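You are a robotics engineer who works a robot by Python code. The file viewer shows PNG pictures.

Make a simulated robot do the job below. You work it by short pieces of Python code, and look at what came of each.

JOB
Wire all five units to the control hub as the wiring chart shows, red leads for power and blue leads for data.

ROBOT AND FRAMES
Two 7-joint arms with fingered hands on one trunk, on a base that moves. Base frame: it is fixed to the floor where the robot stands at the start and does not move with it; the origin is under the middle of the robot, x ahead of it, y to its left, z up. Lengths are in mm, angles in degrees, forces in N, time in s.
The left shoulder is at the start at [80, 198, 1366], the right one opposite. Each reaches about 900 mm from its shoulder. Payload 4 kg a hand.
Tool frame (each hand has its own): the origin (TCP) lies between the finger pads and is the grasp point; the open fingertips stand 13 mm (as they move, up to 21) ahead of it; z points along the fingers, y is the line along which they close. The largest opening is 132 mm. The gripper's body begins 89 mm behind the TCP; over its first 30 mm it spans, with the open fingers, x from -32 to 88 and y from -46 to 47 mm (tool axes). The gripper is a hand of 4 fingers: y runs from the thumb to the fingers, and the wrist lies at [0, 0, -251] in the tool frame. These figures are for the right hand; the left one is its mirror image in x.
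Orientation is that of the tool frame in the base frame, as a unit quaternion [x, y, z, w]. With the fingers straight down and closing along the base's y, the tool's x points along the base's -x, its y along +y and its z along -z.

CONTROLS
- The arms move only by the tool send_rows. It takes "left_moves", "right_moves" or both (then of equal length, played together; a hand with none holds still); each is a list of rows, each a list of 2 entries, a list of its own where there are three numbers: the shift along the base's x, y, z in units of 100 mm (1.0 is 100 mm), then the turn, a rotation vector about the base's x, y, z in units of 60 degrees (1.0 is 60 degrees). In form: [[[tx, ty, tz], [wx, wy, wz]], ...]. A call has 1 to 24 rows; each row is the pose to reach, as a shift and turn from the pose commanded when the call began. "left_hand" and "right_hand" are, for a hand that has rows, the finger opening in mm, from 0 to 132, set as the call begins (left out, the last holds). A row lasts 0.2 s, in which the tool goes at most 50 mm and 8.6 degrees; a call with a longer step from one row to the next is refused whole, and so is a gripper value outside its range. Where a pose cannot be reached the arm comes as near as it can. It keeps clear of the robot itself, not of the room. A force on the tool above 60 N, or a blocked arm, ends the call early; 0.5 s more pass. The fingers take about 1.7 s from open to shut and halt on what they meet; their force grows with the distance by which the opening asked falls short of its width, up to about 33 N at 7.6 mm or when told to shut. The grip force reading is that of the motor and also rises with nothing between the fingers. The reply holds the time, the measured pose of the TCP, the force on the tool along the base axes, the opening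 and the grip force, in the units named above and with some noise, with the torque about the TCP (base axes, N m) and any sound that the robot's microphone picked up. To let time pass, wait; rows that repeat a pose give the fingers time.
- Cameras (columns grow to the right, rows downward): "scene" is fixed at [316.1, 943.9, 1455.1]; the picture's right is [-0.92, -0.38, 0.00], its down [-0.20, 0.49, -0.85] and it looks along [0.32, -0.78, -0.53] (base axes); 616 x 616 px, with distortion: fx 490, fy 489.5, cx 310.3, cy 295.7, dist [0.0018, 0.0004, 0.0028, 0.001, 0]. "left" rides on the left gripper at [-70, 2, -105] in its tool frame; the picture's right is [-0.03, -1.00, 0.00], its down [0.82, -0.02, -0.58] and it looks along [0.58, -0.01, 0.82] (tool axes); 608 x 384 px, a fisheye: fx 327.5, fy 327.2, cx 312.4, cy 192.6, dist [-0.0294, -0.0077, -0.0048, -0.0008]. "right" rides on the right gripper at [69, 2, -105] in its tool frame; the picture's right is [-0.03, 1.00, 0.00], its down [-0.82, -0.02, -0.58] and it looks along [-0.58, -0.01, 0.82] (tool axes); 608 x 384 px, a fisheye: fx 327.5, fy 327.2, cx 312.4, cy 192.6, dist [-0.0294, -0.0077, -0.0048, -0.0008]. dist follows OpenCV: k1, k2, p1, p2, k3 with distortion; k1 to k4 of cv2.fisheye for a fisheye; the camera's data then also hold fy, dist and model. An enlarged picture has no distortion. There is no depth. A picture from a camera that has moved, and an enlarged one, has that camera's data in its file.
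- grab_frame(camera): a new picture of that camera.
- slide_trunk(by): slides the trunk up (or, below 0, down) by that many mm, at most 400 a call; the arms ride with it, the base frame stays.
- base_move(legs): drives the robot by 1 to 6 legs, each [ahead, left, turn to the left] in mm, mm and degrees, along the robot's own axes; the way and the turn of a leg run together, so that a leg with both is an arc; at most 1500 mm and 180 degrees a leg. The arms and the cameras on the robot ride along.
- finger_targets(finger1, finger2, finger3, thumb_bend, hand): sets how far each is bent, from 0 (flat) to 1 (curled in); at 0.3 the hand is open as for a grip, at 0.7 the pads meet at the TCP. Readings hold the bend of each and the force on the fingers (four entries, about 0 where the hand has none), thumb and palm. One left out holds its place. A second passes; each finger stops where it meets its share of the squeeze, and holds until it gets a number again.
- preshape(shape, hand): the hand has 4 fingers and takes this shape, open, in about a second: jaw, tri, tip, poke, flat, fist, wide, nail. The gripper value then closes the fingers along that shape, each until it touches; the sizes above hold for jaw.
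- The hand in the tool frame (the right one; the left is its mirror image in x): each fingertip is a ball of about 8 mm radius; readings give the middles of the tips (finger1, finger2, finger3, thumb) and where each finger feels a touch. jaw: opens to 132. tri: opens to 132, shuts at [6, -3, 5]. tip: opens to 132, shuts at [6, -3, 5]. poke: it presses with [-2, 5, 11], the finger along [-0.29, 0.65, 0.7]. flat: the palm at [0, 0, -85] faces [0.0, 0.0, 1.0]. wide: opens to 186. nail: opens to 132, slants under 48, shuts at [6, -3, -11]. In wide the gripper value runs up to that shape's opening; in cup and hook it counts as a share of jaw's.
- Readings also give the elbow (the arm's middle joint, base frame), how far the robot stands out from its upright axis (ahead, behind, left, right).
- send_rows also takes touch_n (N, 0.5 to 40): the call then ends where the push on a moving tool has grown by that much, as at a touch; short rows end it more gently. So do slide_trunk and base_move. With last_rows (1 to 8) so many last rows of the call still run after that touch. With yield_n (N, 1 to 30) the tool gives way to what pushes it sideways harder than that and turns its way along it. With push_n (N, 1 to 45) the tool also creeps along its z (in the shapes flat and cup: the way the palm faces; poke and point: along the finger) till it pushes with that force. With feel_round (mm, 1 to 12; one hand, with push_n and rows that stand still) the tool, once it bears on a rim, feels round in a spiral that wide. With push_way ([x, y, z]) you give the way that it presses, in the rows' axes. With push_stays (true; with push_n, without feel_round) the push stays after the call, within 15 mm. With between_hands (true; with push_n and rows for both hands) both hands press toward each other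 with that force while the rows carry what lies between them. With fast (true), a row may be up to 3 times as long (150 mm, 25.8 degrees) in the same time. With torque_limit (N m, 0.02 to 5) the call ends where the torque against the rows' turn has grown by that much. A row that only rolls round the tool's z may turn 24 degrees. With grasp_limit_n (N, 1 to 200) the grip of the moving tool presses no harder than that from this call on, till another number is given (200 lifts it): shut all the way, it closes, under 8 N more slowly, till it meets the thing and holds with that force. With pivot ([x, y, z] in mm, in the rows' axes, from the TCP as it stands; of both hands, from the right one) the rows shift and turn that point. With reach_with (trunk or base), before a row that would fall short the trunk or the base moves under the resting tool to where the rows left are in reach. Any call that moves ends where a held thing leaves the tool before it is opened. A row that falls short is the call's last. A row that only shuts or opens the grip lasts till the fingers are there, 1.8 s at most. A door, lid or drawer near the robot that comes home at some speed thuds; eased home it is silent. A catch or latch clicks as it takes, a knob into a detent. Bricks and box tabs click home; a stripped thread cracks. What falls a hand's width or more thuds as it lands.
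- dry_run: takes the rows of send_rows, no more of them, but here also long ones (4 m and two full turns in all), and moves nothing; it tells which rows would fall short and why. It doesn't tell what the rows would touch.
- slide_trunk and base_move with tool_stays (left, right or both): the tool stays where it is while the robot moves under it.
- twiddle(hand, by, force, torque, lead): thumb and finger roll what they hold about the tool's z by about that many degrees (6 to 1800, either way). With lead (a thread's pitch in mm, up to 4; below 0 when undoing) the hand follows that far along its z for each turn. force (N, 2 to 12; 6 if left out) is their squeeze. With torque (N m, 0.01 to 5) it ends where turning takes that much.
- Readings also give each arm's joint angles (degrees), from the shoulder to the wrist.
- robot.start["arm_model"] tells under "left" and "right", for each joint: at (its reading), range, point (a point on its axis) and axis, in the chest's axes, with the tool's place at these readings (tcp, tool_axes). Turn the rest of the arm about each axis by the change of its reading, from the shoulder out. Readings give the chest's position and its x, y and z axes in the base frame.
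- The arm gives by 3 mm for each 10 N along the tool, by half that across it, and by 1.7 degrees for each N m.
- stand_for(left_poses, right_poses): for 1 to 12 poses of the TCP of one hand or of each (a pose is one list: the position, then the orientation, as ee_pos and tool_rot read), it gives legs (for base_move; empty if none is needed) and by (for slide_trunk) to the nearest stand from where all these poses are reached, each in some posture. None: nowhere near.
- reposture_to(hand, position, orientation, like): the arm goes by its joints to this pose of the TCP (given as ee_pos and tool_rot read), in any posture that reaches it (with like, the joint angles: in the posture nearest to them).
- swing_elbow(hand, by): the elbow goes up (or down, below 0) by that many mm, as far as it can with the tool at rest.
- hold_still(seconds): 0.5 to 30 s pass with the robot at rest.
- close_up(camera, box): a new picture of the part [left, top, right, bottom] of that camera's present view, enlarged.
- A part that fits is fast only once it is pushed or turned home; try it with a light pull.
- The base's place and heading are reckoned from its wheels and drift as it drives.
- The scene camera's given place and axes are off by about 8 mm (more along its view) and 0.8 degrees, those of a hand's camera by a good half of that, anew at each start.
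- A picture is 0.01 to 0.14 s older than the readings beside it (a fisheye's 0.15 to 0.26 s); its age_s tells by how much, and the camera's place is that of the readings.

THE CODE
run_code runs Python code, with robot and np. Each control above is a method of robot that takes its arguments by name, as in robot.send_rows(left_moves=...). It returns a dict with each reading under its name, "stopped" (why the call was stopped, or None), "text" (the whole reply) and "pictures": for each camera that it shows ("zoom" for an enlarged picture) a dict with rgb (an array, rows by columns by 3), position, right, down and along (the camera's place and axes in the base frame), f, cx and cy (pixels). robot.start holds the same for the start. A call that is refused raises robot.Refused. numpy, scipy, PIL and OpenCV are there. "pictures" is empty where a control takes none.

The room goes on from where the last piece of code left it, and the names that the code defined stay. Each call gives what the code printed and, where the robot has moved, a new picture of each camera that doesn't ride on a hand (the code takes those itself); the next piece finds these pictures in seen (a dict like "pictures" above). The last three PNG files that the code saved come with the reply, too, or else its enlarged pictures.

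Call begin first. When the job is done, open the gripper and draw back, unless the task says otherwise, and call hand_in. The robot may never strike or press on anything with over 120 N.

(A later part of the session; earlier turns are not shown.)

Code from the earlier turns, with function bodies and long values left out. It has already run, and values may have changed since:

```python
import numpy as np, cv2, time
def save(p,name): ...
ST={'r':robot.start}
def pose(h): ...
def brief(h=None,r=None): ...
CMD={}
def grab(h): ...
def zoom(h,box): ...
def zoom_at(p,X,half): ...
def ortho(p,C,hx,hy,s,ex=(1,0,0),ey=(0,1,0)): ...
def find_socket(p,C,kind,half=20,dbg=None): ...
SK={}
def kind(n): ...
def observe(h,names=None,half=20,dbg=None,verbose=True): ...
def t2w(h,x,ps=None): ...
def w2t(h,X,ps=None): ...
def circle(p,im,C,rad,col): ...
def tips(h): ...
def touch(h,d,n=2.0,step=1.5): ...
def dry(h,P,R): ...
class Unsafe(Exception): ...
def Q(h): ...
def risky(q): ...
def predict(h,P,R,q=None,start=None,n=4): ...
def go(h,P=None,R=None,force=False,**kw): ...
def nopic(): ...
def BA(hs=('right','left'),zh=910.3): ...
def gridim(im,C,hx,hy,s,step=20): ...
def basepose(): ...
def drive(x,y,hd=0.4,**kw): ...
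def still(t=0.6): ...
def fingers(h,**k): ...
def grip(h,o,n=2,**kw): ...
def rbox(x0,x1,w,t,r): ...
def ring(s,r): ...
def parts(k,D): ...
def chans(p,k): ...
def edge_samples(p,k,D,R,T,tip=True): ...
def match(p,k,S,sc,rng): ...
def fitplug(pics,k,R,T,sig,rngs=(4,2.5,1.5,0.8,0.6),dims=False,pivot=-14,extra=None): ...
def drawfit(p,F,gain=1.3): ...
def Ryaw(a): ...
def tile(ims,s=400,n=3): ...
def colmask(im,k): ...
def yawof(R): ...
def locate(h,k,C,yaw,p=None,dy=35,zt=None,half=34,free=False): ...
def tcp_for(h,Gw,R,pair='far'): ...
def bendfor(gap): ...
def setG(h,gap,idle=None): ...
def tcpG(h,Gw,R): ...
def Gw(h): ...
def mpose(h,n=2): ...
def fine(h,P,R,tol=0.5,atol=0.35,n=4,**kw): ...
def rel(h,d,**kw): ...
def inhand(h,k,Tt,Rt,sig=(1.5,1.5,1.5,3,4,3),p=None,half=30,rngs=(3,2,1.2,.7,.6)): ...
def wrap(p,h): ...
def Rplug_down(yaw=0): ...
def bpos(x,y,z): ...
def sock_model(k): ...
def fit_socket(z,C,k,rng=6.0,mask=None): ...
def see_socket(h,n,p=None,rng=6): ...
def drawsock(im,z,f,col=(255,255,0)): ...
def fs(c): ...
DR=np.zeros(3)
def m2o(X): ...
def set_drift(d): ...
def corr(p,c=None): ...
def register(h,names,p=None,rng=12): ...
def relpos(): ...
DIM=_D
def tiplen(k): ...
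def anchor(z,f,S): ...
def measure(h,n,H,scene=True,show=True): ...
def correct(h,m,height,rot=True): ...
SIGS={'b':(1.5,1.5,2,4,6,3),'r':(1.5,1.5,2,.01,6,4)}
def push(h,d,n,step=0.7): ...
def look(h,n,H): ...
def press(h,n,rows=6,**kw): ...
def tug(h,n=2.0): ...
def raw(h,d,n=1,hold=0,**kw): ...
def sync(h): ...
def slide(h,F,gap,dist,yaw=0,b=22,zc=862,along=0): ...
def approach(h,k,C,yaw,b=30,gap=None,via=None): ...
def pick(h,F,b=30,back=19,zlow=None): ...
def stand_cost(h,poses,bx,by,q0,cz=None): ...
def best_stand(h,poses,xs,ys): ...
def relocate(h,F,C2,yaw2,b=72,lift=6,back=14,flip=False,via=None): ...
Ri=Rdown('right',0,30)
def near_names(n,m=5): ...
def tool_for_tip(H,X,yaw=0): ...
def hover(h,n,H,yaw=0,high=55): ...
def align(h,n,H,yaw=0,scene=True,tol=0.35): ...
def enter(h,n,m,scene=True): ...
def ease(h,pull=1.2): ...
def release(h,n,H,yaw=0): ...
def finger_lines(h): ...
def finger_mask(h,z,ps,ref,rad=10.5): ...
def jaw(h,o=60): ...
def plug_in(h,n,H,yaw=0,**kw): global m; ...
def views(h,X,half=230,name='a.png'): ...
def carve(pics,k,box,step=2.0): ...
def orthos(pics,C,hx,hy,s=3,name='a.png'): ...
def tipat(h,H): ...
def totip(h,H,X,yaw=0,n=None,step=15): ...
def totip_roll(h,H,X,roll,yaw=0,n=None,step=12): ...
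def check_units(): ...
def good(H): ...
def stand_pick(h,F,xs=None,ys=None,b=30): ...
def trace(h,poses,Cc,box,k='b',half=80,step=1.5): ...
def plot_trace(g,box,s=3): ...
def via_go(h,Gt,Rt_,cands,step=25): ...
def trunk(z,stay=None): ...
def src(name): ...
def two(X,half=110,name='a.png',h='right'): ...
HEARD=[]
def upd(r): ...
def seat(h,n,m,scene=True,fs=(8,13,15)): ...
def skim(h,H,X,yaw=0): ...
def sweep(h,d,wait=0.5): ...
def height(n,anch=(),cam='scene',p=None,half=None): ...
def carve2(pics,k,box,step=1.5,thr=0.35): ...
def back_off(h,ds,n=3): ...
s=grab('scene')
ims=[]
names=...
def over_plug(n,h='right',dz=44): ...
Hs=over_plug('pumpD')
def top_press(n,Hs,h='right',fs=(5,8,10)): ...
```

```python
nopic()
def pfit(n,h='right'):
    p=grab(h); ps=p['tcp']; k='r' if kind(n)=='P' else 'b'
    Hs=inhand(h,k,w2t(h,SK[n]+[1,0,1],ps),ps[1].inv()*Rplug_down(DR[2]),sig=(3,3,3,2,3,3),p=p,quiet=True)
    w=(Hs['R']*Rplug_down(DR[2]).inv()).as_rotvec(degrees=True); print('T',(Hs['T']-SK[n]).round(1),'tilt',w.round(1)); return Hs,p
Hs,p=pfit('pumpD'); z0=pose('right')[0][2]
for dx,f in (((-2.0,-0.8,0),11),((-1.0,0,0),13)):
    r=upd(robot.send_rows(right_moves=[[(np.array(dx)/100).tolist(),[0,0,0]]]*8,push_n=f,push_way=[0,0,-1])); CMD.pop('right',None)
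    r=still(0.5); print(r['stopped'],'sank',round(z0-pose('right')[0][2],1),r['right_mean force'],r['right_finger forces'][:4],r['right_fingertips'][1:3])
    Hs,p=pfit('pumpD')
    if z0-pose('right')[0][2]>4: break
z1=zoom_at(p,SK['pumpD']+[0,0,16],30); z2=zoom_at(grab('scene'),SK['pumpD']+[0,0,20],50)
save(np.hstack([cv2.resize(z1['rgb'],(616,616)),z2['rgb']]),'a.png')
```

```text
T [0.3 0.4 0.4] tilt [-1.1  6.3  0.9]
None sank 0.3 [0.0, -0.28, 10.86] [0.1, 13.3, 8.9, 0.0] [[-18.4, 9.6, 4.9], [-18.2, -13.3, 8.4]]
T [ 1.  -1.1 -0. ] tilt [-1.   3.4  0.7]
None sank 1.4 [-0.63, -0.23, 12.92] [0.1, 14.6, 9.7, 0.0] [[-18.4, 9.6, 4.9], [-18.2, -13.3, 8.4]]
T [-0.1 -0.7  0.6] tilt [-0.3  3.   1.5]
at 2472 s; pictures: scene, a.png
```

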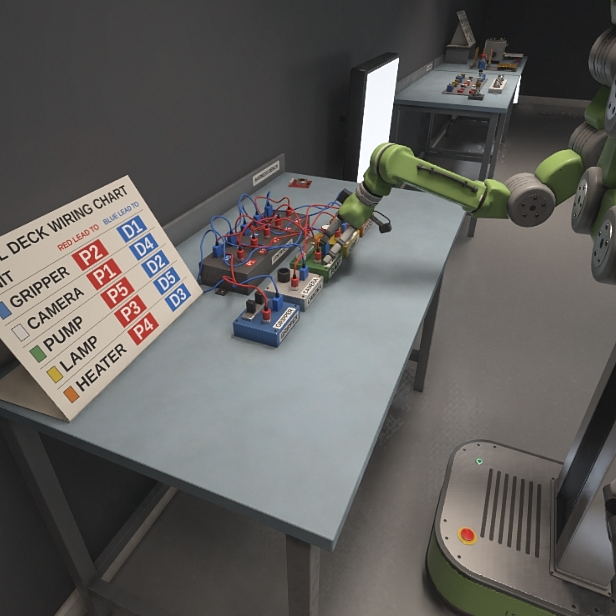

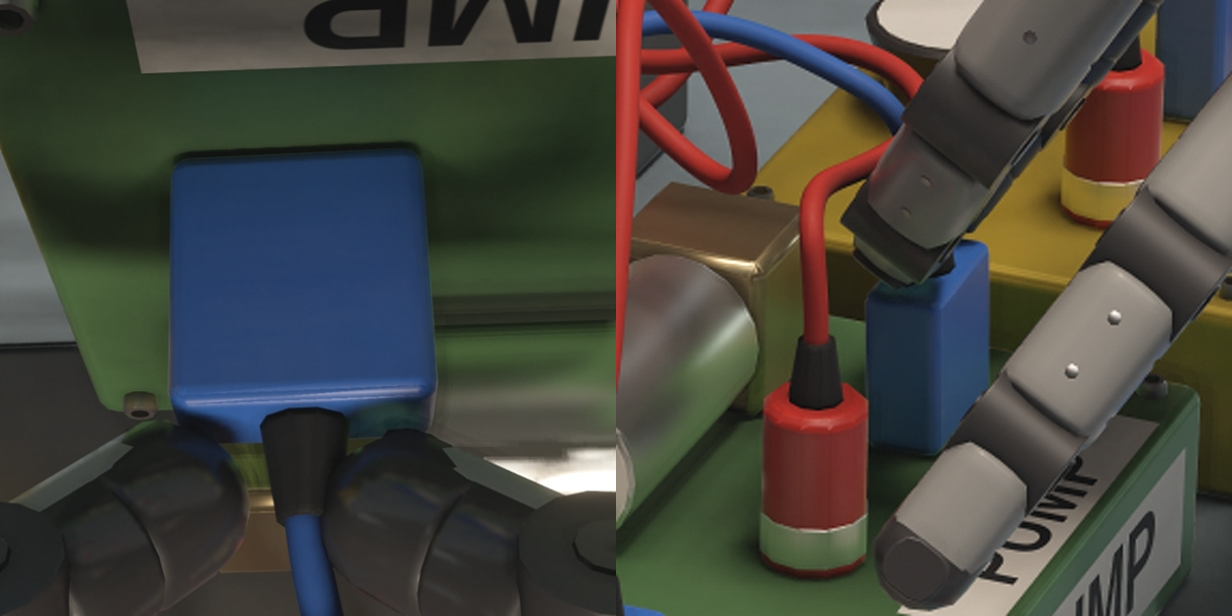

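```python
nopic()
def let_go(h='right'):
    for i in range(8):
        r=still(0.5); F=r[h+'_mean force'][2]
        if F<2.5: break
        raw(h,(0,0,float(np.clip((F-1.5)*0.4,0.8,3))))
    print('eased to',F); setG(h,26); sync(h); back_off(h,[(-20,0,12),(-25,0,50)])
let_go()
p=two([680,-60,940],150)
im=height('pumpD'); im2=height('pumpP'); save(np.hstack([im,im2]),'b.png')
```

```text
eased to 1.33
pumpD scene shoulder above top [0.11 0.02 0.06] tilt [-1.8 -0.8 -0.2] fit 116 130 anchors []
pumpP scene shoulder above top [-0.   -0.02 -0.47] tilt [-0.  -0.1 -0.3] fit 119 125 anchors []
at 2482 s; pictures: scene, a.png, b.png
```

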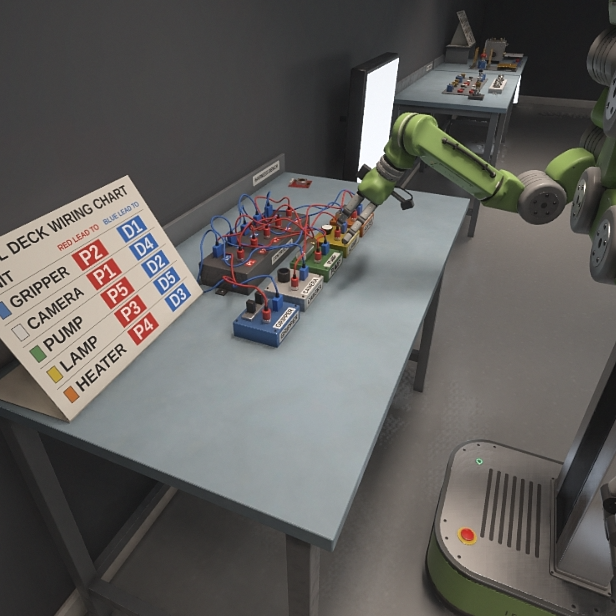

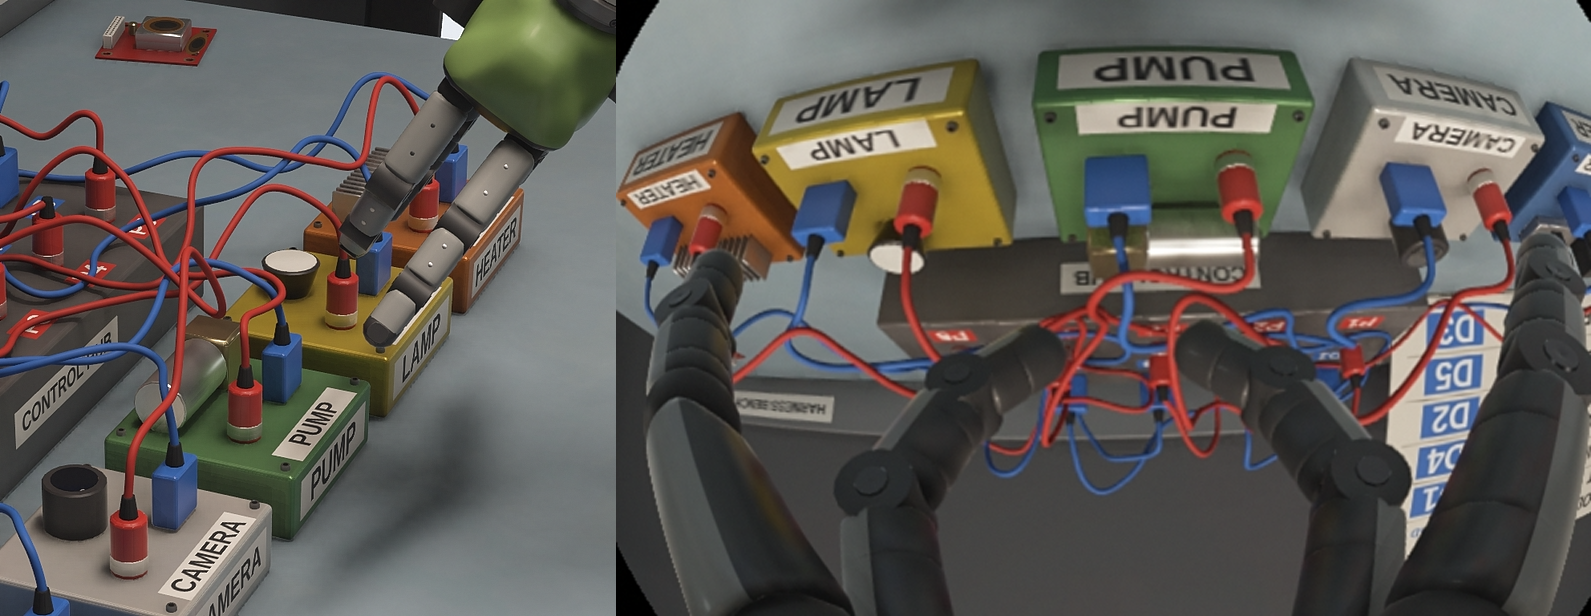

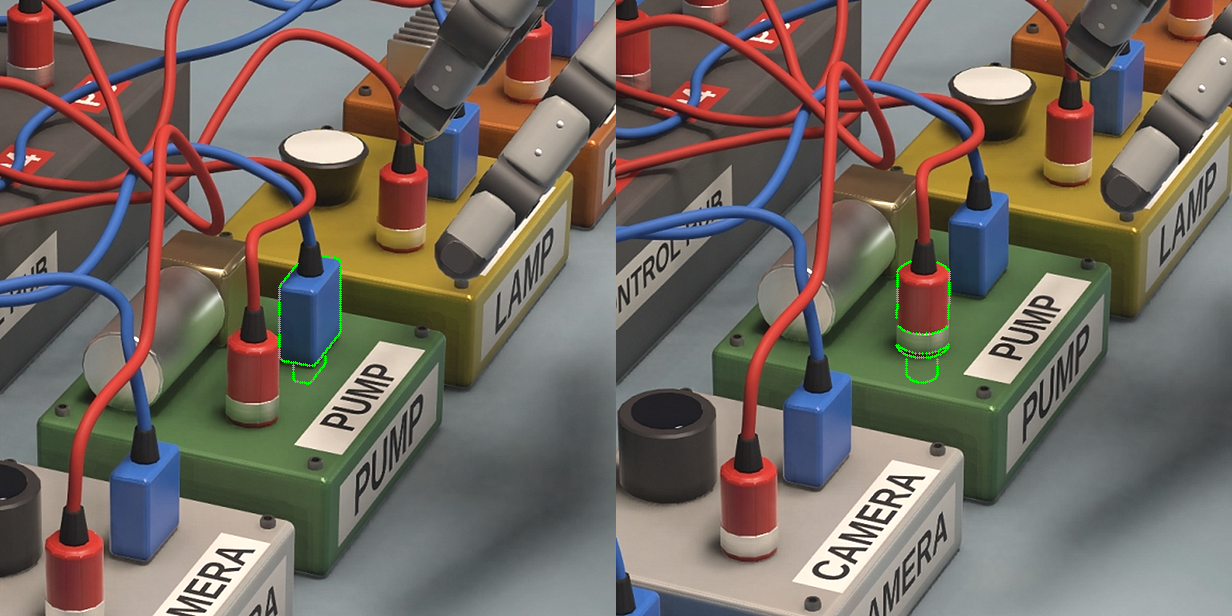

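```python
nopic()
sync('right'); go('right',tcpG('right',[600,-70,1030],Ri),Ri,step=20)
drive(70,245)
Hs=over_plug('gripD'); brief('right')
```

```text
base [69.2, 234.0, -0.1] None
inhand G@ [-50.2  -6.3  37.6] b 31.7 side 1.3 dx [ 0.7  3.2 -0.2 -0.1 -1.7 -1.6  0. ] fit 147 148 0.04
offset [-0.3 -2.7 -0.7]
None
inhand G@ [-44.5  -2.9   2.9] b 31.7 side 1.2 dx [ 1.4  0.1 -1.9  0.2 -1.7 -1.3  0. ] fit 144 150 0.04
G from plug [-2.6  1.7 45.9]
right t 2494.9 pos [675.6, 199.4, 925.9] z [0.499, -0.001, -0.867] y [0.004, 1.0, 0.001] F [0.2, 0.0, 0.1] T [0.02, 0.01, -0.02] open 186.9 gf 0.0 ff [0.1, 0.0, 0.0, 0.0, 0.0, 0.1] J [-21.8, 0.3, 37.9, 72.8, 20.0, -99.7, -38.5] stop None
at 2495 s; pictures: scene, a.png
```

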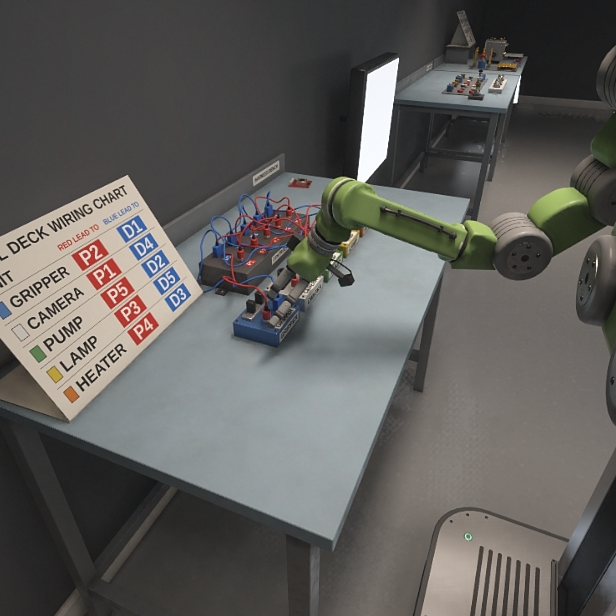

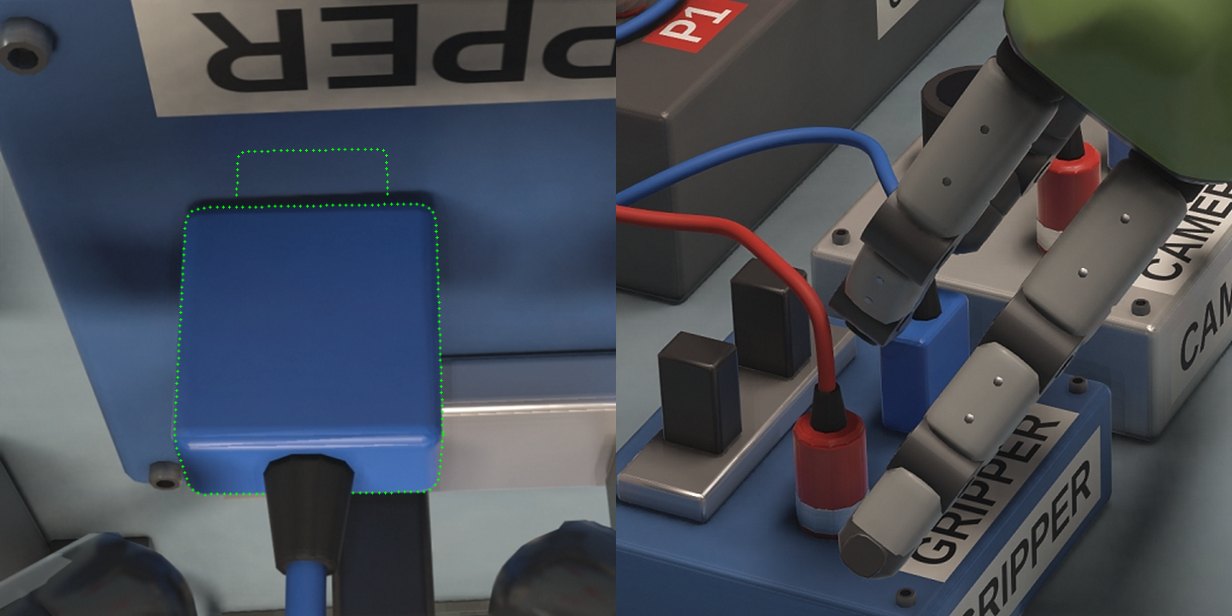

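```python
nopic()
def top_press(n,Hs,h='right',fs=(6,11,13),xoff=-2.3):
    top=Hs['T']+Hs['R'].apply([-28,0,0]); d=Gw(h)-top; sync(h)
    rel(h,(xoff-d[0],-d[1]*0.9,12.5-d[2])); r=fingers(h,finger2=0.71,finger3=0.71); r=still(0.5); print(r[h+'_finger forces'][:4],r[h+'_fingertips'][1:3],r[h+'_mean force'])
    r=touch(h,(0,0,-7),n=2.0,step=0.6); z0=pose(h)[0][2]; print('touch',bool(r['stopped']),'G over top',(Gw(h)-top).round(1))
    for f in fs:
        Hq,p=pfit(n); w=(Hq['R']*Rplug_down(DR[2]).inv()).as_rotvec(degrees=True); dx=np.clip(np.array([-(w[1]-1.5),w[0],0])*0.35,-1.5,1.5)
        r=upd(robot.send_rows(**{h+'_moves':[[(dx/100).tolist(),[0,0,0]]]*8},push_n=f,push_way=[0,0,-1])); CMD.pop(h,None); st=r['stopped']
        r=still(0.5); dz=z0-pose(h)[0][2]; print('   sank',round(dz,1),st,r[h+'_mean force'],r[h+'_fingertips'][1:3])
        if dz>6: break
    Hq,p=pfit(n); z1=zoom_at(p,SK[n]+[0,0,16],30); z2=zoom_at(grab('scene'),SK[n]+[0,0,20],50)
    save(np.hstack([cv2.resize(z1['rgb'],(616,616)),z2['rgb']]),'a.png')
top_press('gripD',Hs); brief('right')
```

```text
[0.0, 4.5, 6.7, 0.0] [[-17.9, 10.3, 5.5], [-18.4, -13.0, 7.2]] [0.06, -2.19, 1.92]
touch True G over top [-3.2 -1.  13.7]
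T [-0.9 -3.2 -0.2] tilt [-0.4  5.1  0.6]
   sank 1.8 None [0.32, -1.99, 6.29] [[-17.9, 10.3, 5.5], [-18.4, -13.0, 7.2]]
T [ 1.5 -3.3 -0.1] tilt [-0.6  3.   0.6]
   sank 2.9 None [-0.55, -0.97, 11.55] [[-17.9, 9.6, 6.1], [-18.4, -13.0, 7.2]]
T [ 1.6 -0.5 -0.2] tilt [-0.7 -0.3  0.3]
   sank 3.2 None [-1.52, -0.61, 12.88] [[-18.5, 8.1, 4.9], [-18.1, -14.5, 6.6]]
T [ 0.1 -3.  -1.1] tilt [-0.6  3.8  0.9]
right t 2505.8 pos [675.2, 197.9, 918.4] z [0.513, 0.003, -0.858] y [0.003, 1.0, 0.005] F [-1.2, -1.0, 13.4] T [-0.02, -0.24, -0.03] open 186.9 gf 11.2 ff [0.1, 13.0, 8.3, 0.0, 0.0, 0.1] J [-21.6, -0.1, 36.9, 72.9, 18.5, -96.9, -39.5] stop None
at 2506 s; pictures: scene, a.png
```

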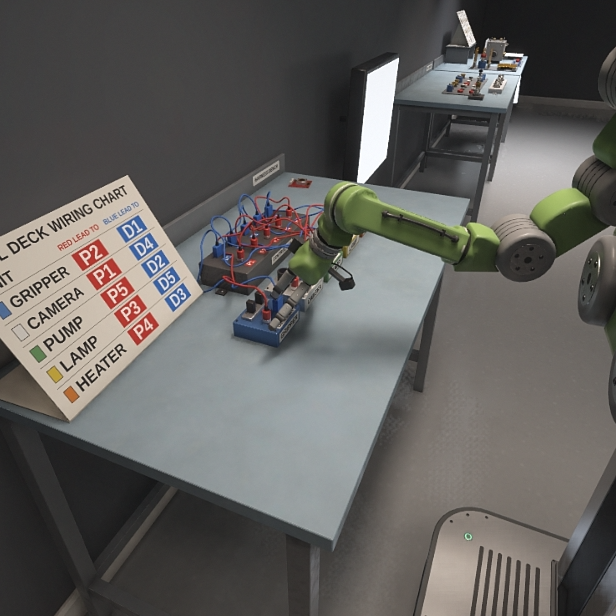

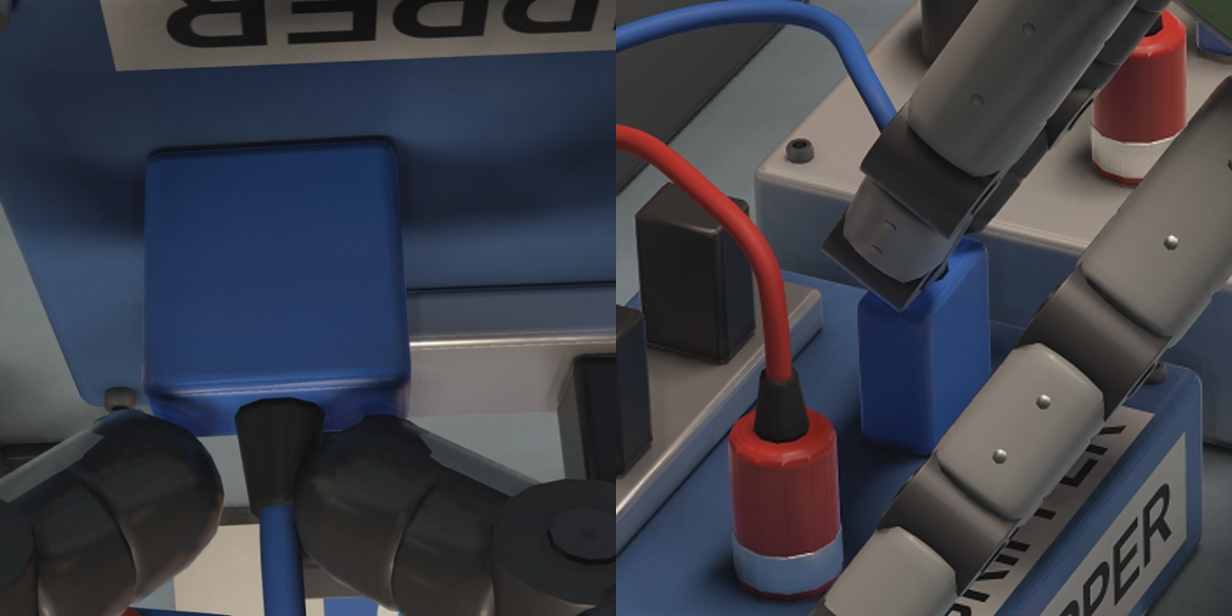

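```python
nopic()
let_go()
sync('right'); go('right',tcpG('right',[600,150,1030],Ri),Ri,step=20)
drive(70,110); still(0.5)
im=height('gripD'); im2=height('camD'); save(np.hstack([im,im2]),'b.png')
Hs=over_plug('camD'); brief('right')
```

```text
eased to 2.29
base [71.3, 110.5, 0.1] None
gripD scene shoulder above top [ 0.07  0.02 -0.09] tilt [-2.2  1.5 -0.8] fit 111 141 anchors []
camD scene shoulder above top [-0.06 -0.05  0.37] tilt [-1.5  0.2 -1.1] fit 131 133 anchors []
inhand G@ [-52.9  -1.7  35.1] b 29.5 side 1.4 dx [ 0.5  3.8 -1.  -1.2  0.6 -1.5  0. ] fit 147 147 0.01
offset [ 1.2 -3.3 -0.5]
None
inhand G@ [-43.8  -1.9  -1.9] b 29.8 side 1.4 dx [ 0.2  0.8  1.4 -1.1  0.4 -1.5  0. ] fit 150 150 0.02
G from plug [ 2.6  2.8 42. ]
right t 2529.6 pos [680.0, 64.1, 923.4] z [0.5, 0.002, -0.866] y [-0.001, 1.0, 0.002] F [0.3, 0.1, 0.8] T [0.01, -0.04, 0.02] open 186.9 gf 0.0 ff [0.0, 0.1, 0.1, 0.0, 0.0, 0.0] J [-20.1, -0.9, 39.8, 71.6, 20.1, -98.5, -40.5] stop None
at 2530 s; pictures: scene, b.png, a.png
```

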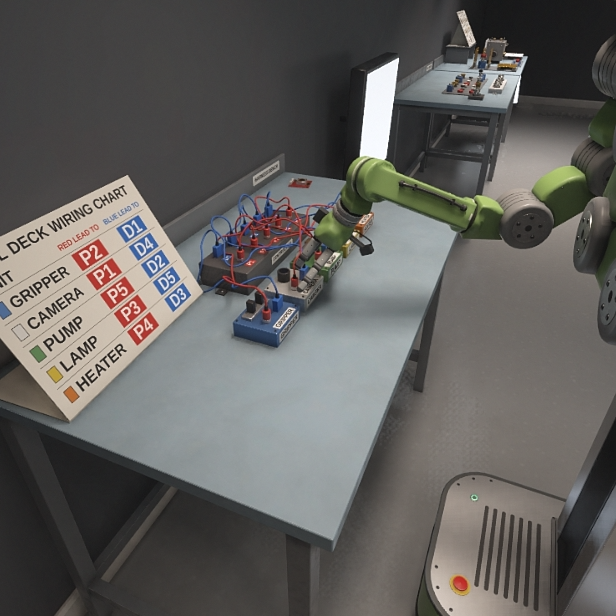

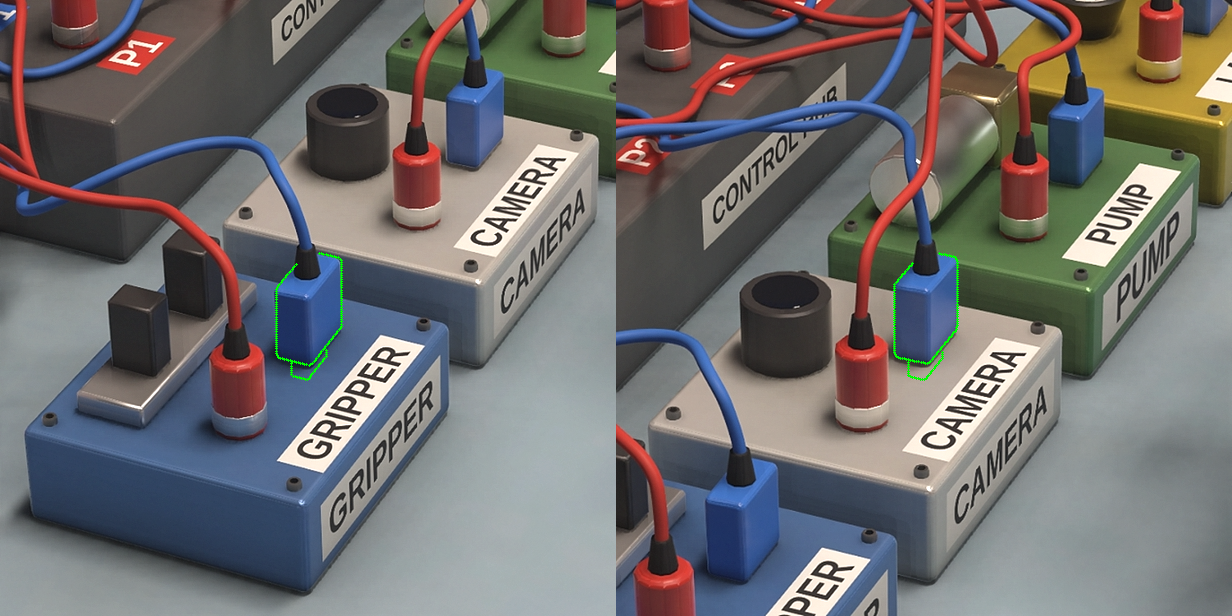

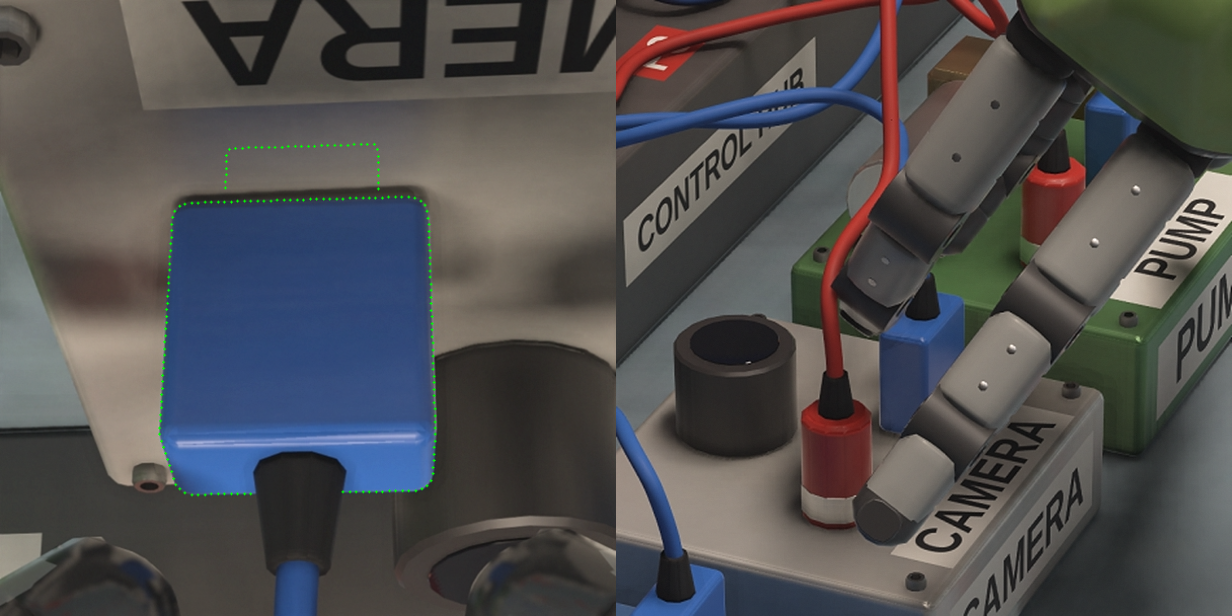

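```python
nopic()
top_press('camD',Hs,xoff=-2.8); brief('right')
let_go()
sync('right'); go('right',tcpG('right',[600,20,1040],Ri),Ri,step=20); still(0.5)
im=height('camD'); im2=height('D1'); save(np.hstack([im,im2]),'b.png')
```

```text
[0.0, 4.0, 1.7, 0.1] [[-18.2, 7.5, 4.5], [-18.7, -7.6, 4.2]] [-0.07, 1.06, 0.43]
touch True G over top [-2.6  0.4 13.9]
T [ 1.  -2.4 -0.5] tilt [ 1.2 -0.   0.2]
   sank 2.4 None [-0.25, 0.57, 5.83] [[-18.0, 7.2, 5.2], [-18.7, -7.6, 4.2]]
T [ 0.8 -2.2  1.5] tilt [ 1.8 -1.3  1.4]
   sank 4.1 None [-2.02, -0.69, 10.45] [[-17.6, 7.4, 4.0], [-18.1, -5.9, 4.1]]
T [ 1.2 -4.  -0.1] tilt [0.  1.8 0.8]
   sank 5.6 None [-2.08, -0.94, 12.01] [[-18.1, 8.3, 4.1], [-18.0, -7.1, 3.7]]
T [ 0.6 -3.8  0.2] tilt [-0.9  0.2 -0.4]
right t 2540.8 pos [674.9, 61.9, 917.7] z [0.518, 0.003, -0.855] y [0.003, 1.0, 0.005] F [-2.0, -1.0, 12.4] T [-0.03, -0.28, -0.03] open 186.9 gf 8.7 ff [0.0, 7.6, 10.1, 0.1, 0.0, 0.1] J [-20.2, -2.3, 39.2, 72.6, 18.7, -96.0, -41.1] stop None
eased to 1.45
camD scene shoulder above top [0.1  0.02 0.72] tilt [-1.1 -1.8 -0.8] fit 128 133 anchors []
D1 scene shoulder above top [0.05 0.01 0.34] tilt [-1.3  0.2 -1.6] fit 113 138 anchors []
at 2556 s; pictures: scene, a.png, b.png
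```

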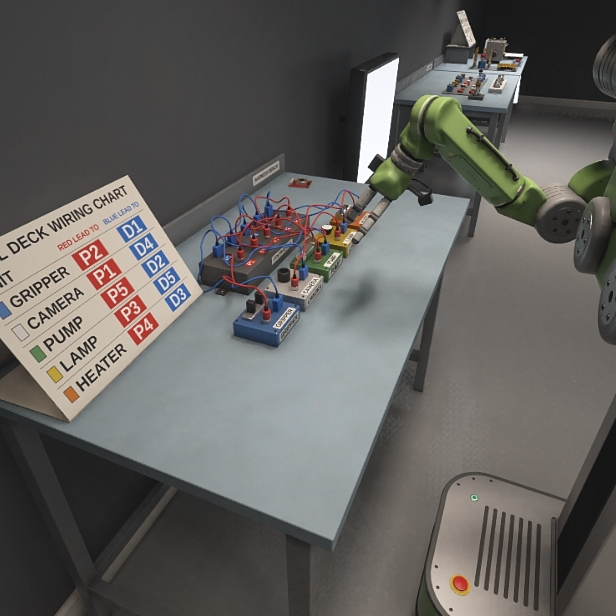

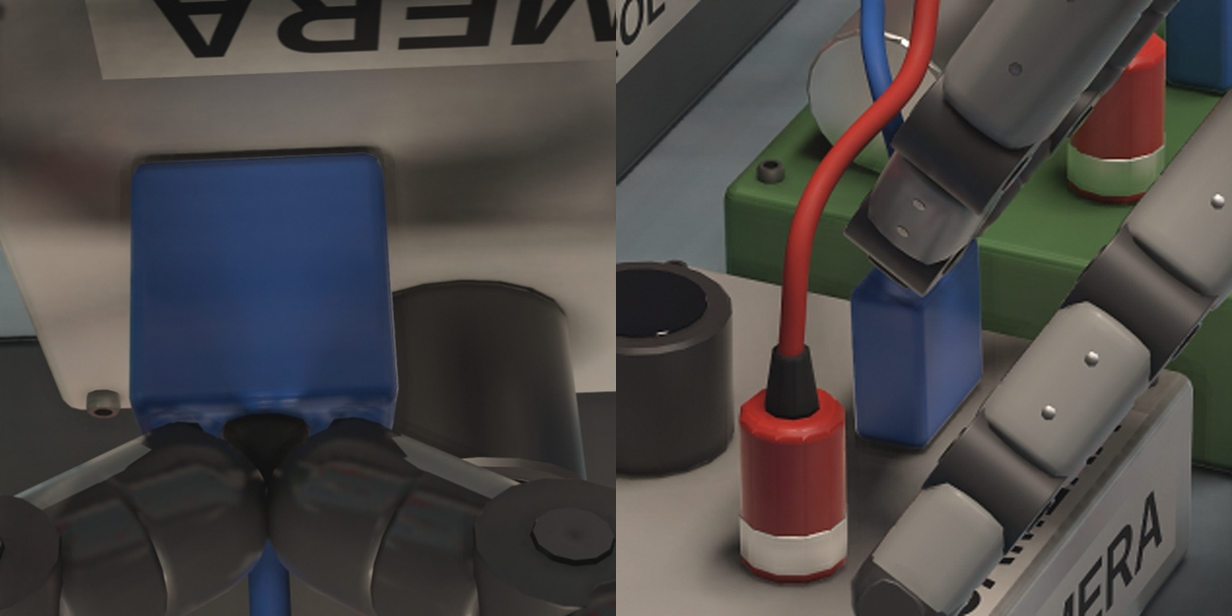

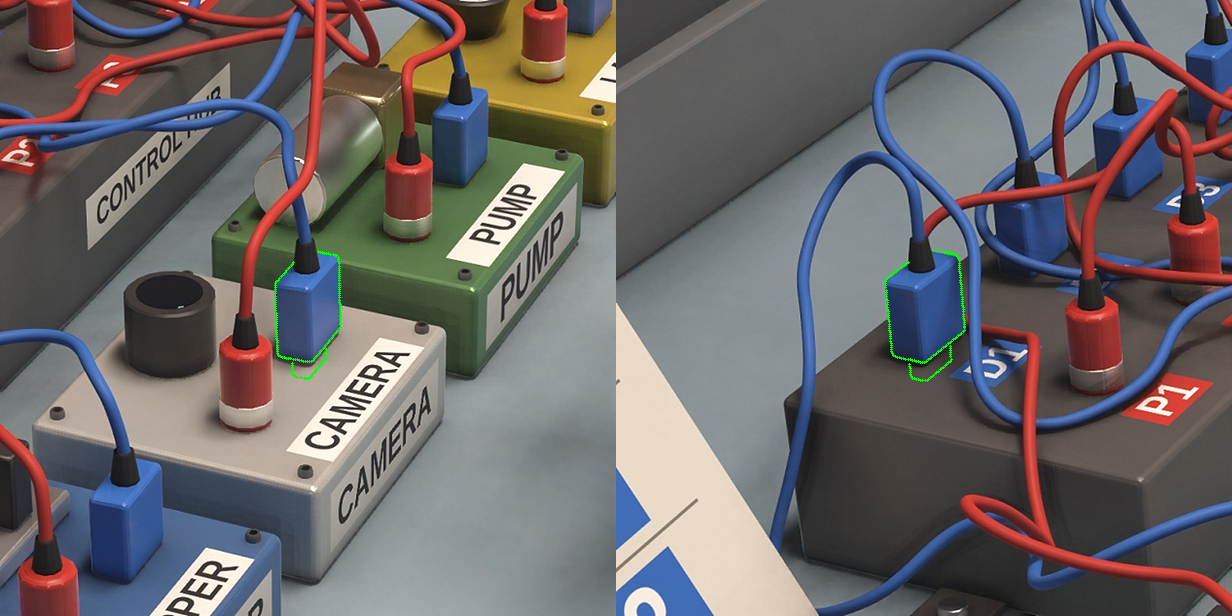

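```python
nopic()
s=grab('scene'); ims=[]
for n in ('camD','pumpD','gripD','D1'):
    z=zoom_at(s,SK[n]+[0,0,14],32); ims.append(cv2.resize(z['rgb'],(400,400),interpolation=cv2.INTER_AREA))
save(np.hstack(ims),'a.png')
def height2(n,s):
    z=zoom_at(s,SK[n]+[0,0,14],100)
    F=fitplug([z],'b',Rplug_down(DR[2]),SK[n]+[0,0,0.3],[3,.3,.3,3,4,4],rngs=(2.5,1.5,.9,.7),pivot=4)
    w=(F['R']*Rplug_down(DR[2]).inv()).as_rotvec(degrees=True); print(n,(F['T']-SK[n]).round(2),'tilt',w.round(1),F['n'],F['N'],round(F['med'],2))
for n in ('camD','pumpD','gripD','lampD','heatD','D1','D2','D3','D4','D5'): height2(n,s)
```

```text
camD [ 0.21 -0.16  0.52] tilt [1.4 1.9 1.1] 127 132 0.06
pumpD [ 0.17 -0.01 -0.07] tilt [-0.2  0.6  1.7] 125 130 0.07
gripD [ 0.22 -0.03 -0.31] tilt [ 1.8 -1.6  2.6] 110 138 0.14
lampD [ 0.19  0.03 -0.11] tilt [ 0.1 -0.3  1.1] 96 119 0.03
heatD [ 0.17  0.28 -0.25] tilt [-3.  -0.9 -1.7] 40 46 0.04
D1 [ 0.15 -0.11  0.23] tilt [ 1.8 -0.1  1.4] 114 139 0.05
D2 [ 0.06  0.05 -0.14] tilt [-0.4 -0.8  1.7] 118 128 0.08
D3 [0.13 0.08 0.04] tilt [-0.  -1.5 -0.6] 81 101 0.07
D4 [-0.04 -0.12 -0.31] tilt [0.3 0.  1.4] 122 138 0.1
D5 [ 0.03 -0.09 -0.07] tilt [0.8 0.5 0.9] 119 139 0.08
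at 2556 s; pictures: a.png
```

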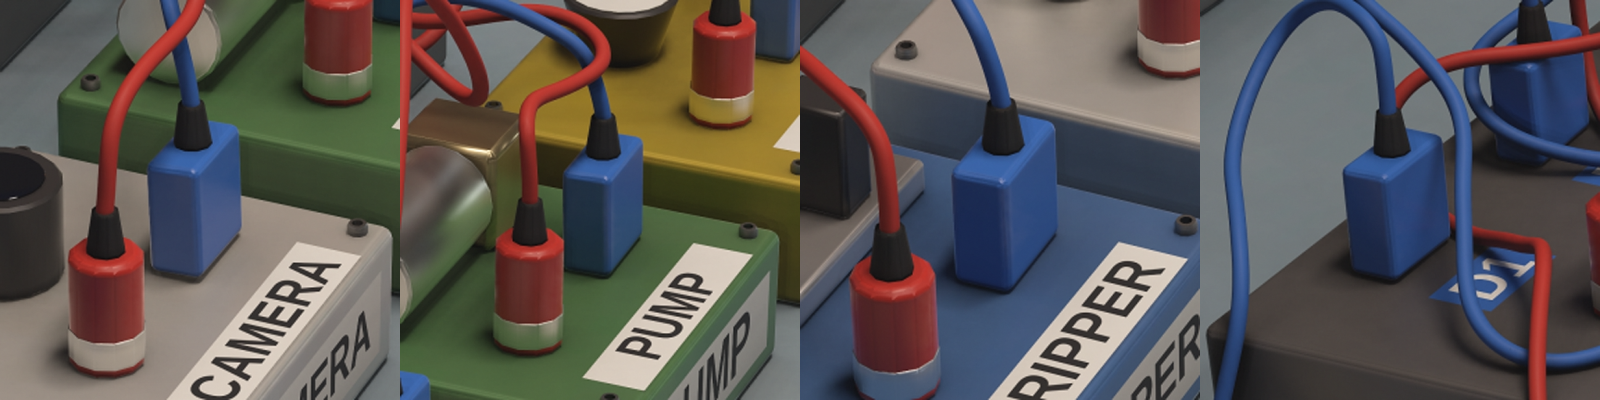

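```python
nopic()
sync('right'); go('right',tcpG('right',[590,20,1090],Ri),Ri,step=20)
drive(-120,60)
r=upd(robot.preshape(shape='jaw',hand='right'))
z=[[[0,0,0],[0,0,0]]]*6
r=upd(robot.send_rows(right_moves=z,right_hand=132))
print(r['left_shape'],r['left_opening'],r['left_bend'])
if r['left_opening']<100: r=upd(robot.send_rows(left_moves=z,left_hand=132))
still(5.0); brief()
s=grab('scene'); s0=robot.start['pictures']['scene']['rgb']
a=s0[150:460,0:480]; b=s['rgb'][150:460,0:480]
save(cv2.resize(np.hstack([a,b]),None,fx=1.65,fy=1.65,interpolation=cv2.INTER_CUBIC),'a.png')
for nm,(y0,y1,x0,x1) in dict(chart=(200,400,10,170),pcb=(172,194,284,316),gripper=(322,348,232,300),camera=(290,310,300,324),pump=(262,282,326,344),lamp=(238,256,344,360),heater=(214,232,360,376),hub=(268,292,200,240)).items():
    g0=cv2.cvtColor(s0,cv2.COLOR_RGB2GRAY).astype(np.float32); g1=cv2.cvtColor(s['rgb'],cv2.COLOR_RGB2GRAY).astype(np.float32)
    t=g0[y0:y1,x0:x1]; res=cv2.matchTemplate(g1[y0-6:y1+6,x0-6:x1+6],t,cv2.TM_CCOEFF_NORMED); i=np.unravel_index(res.argmax(),res.shape); print(nm,'shift px',np.array(i)-6,round(float(res.max()),2))
save(zoom_at(s,np.array([790,-40,920.]),290)['rgb'],'b.png')
for n in names: height(n,(),p=s)
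print(ST['r']['stops so far']); print(HEARD[-3:])
```

```text
base [-122.6, 59.4, -0.1] None
jaw 24.0 [0.63, 0.63, 0.63, 0.63]
left t 2569.6 pos [-74.5, 714.0, 1056.5] z [-0.002, 0.173, -0.985] y [1.0, 0.01, -0.001] F [-0.2, -0.3, -0.5] T [0.01, -0.01, -0.02] open 130.7 gf 0.1 ff [0.1, 0.0, 0.0, 0.0, 0.1, 0.0] J [94.2, -15.4, 96.0, 37.3, 53.3, -138.1, -41.0] stop None
right t 2569.6 pos [378.5, -32.3, 1084.3] z [0.499, -0.001, -0.867] y [0.002, 1.0, 0.001] F [1.0, 0.5, 0.4] T [0.01, -0.02, -0.01] open 131.7 gf 0.0 ff [0.1, 0.0, 0.0, 0.1, 0.0, 0.0] J [-19.5, -25.4, 72.7, 89.1, 42.1, -137.7, -23.5] stop None
chart shift px [0 0] 1.0
pcb shift px [0 0] 1.0
gripper shift px [0 0] 0.96
camera shift px [0 0] 0.91
pump shift px [0 0] 0.97
lamp shift px [0 0] 1.0
heater shift px [0 0] 0.99
hub shift px [0 0] 0.8
gripP scene shoulder above top [-0.07 -0.03 -0.51] tilt [ 0.  -0.  -0.5] fit 119 121 anchors []
gripD scene shoulder above top [ 0.07  0.02 -0.12] tilt [-2.2  1.4 -0.9] fit 113 139 anchors []
camP scene shoulder above top [ 0.04 -0.   -0.2 ] tilt [ 0.  -0.4 -0.2] fit 104 117 anchors []
camD scene shoulder above top [0.09 0.02 0.77] tilt [-1.1 -1.8 -0.9] fit 124 133 anchors []
pumpP scene shoulder above top [-0.02 -0.02 -0.43] tilt [-0.  -0.1 -0.2] fit 118 124 anchors []
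pumpD scene shoulder above top [0.1  0.02 0.09] tilt [-1.9 -0.9 -0.6] fit 116 130 anchors []
lampP scene shoulder above top [ 0.05  0.   -0.24] tilt [-0.  -0.1  0.2] fit 99 122 anchors []
lampD scene shoulder above top [ 0.16  0.04 -0.13] tilt [-1.3  0.  -0.6] fit 112 130 anchors []
heatP scene shoulder above top [0.06 0.01 0.1 ] tilt [ 0.  -0.7  0.1] fit 82 122 anchors []
heatD scene shoulder above top [-0.12 -0.05 -0.11] tilt [-1.7 -1.  -1.6] fit 98 110 anchors []
P1 scene shoulder above top [ 0.01 -0.01 -0.32] tilt [ 0.  -0.1  0.3] fit 129 149 anchors []
P2 scene shoulder above top [ 0.02 -0.   -0.51] tilt [-0.  -0.6 -0.3] fit 69 95 anchors []
P3 scene shoulder above top [-0.07 -0.05 -0.3 ] tilt [-0.  -0.2  0.2] fit 89 117 anchors []
P4 scene shoulder above top [-0.05 -0.04 -0.  ] tilt [ 0.   0.9 -1. ] fit 64 109 anchors []
P5 scene shoulder above top [-0.05 -0.04 -0.22] tilt [ 0.  1. -0.] fit 86 118 anchors []
D1 scene shoulder above top [0.05 0.01 0.35] tilt [-1.4  0.3 -1.5] fit 114 139 anchors []
D2 scene shoulder above top [ 0.05  0.02 -0.18] tilt [-1.8  0.6  0.3] fit 118 126 anchors []
D3 scene shoulder above top [0.12 0.05 0.  ] tilt [ 0.4  1.2 -0.2] fit 81 104 anchors []
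D4 scene shoulder above top [-0.08 -0.06 -0.25] tilt [-1.4  0.  -0.3] fit 123 140 anchors []
D5 scene shoulder above top [-0.02 -0.02  0.01] tilt [-1.  -0.3 -0.4] fit 116 142 anchors []
2
[(2147.2, 'heard: snap'), (2331.6, 'heard: snap'), (2424.8, 'heard: snap')]
at 2570 s; pictures: scene, a.png, b.png
```

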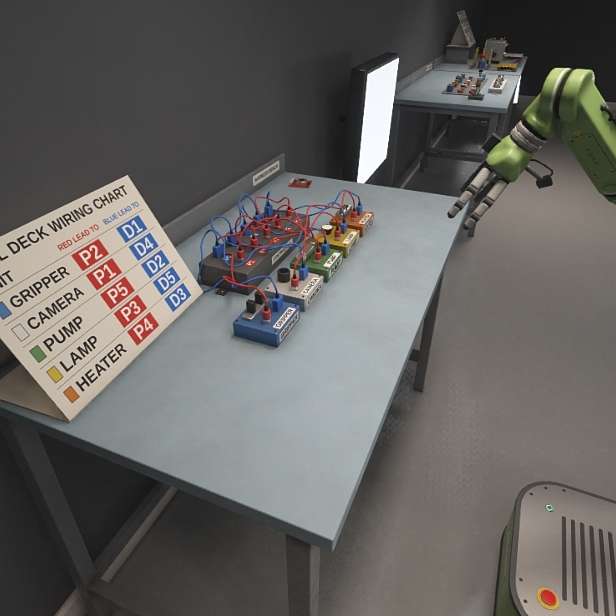

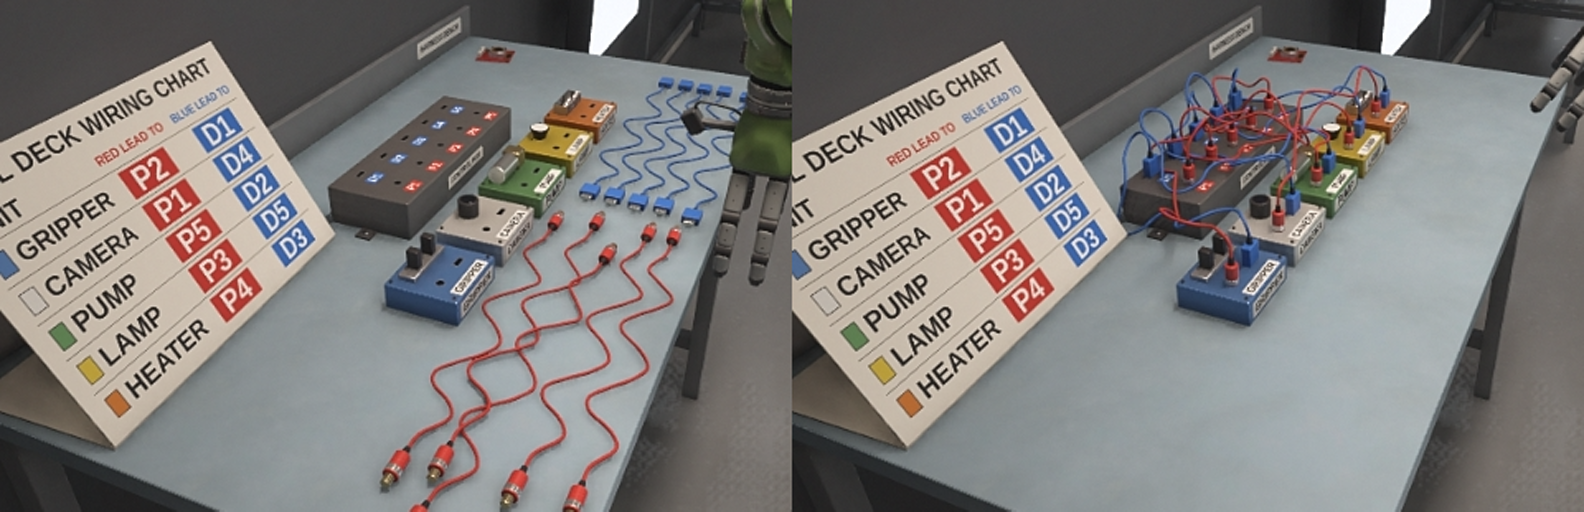

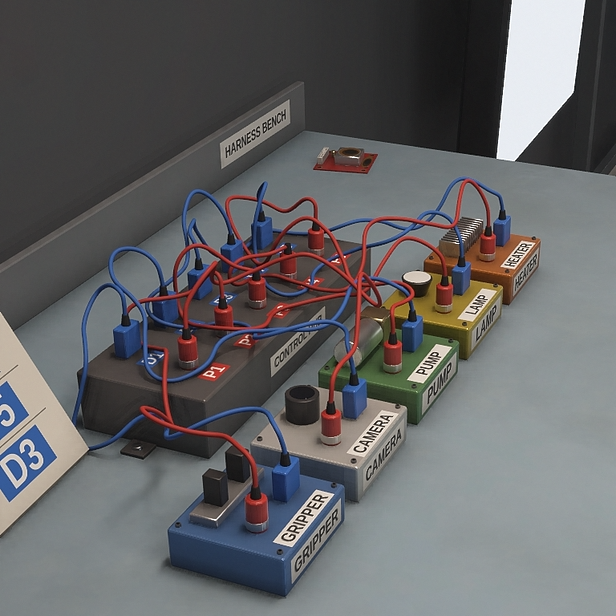

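Request:
hand_in()

```text
Handed in.
```

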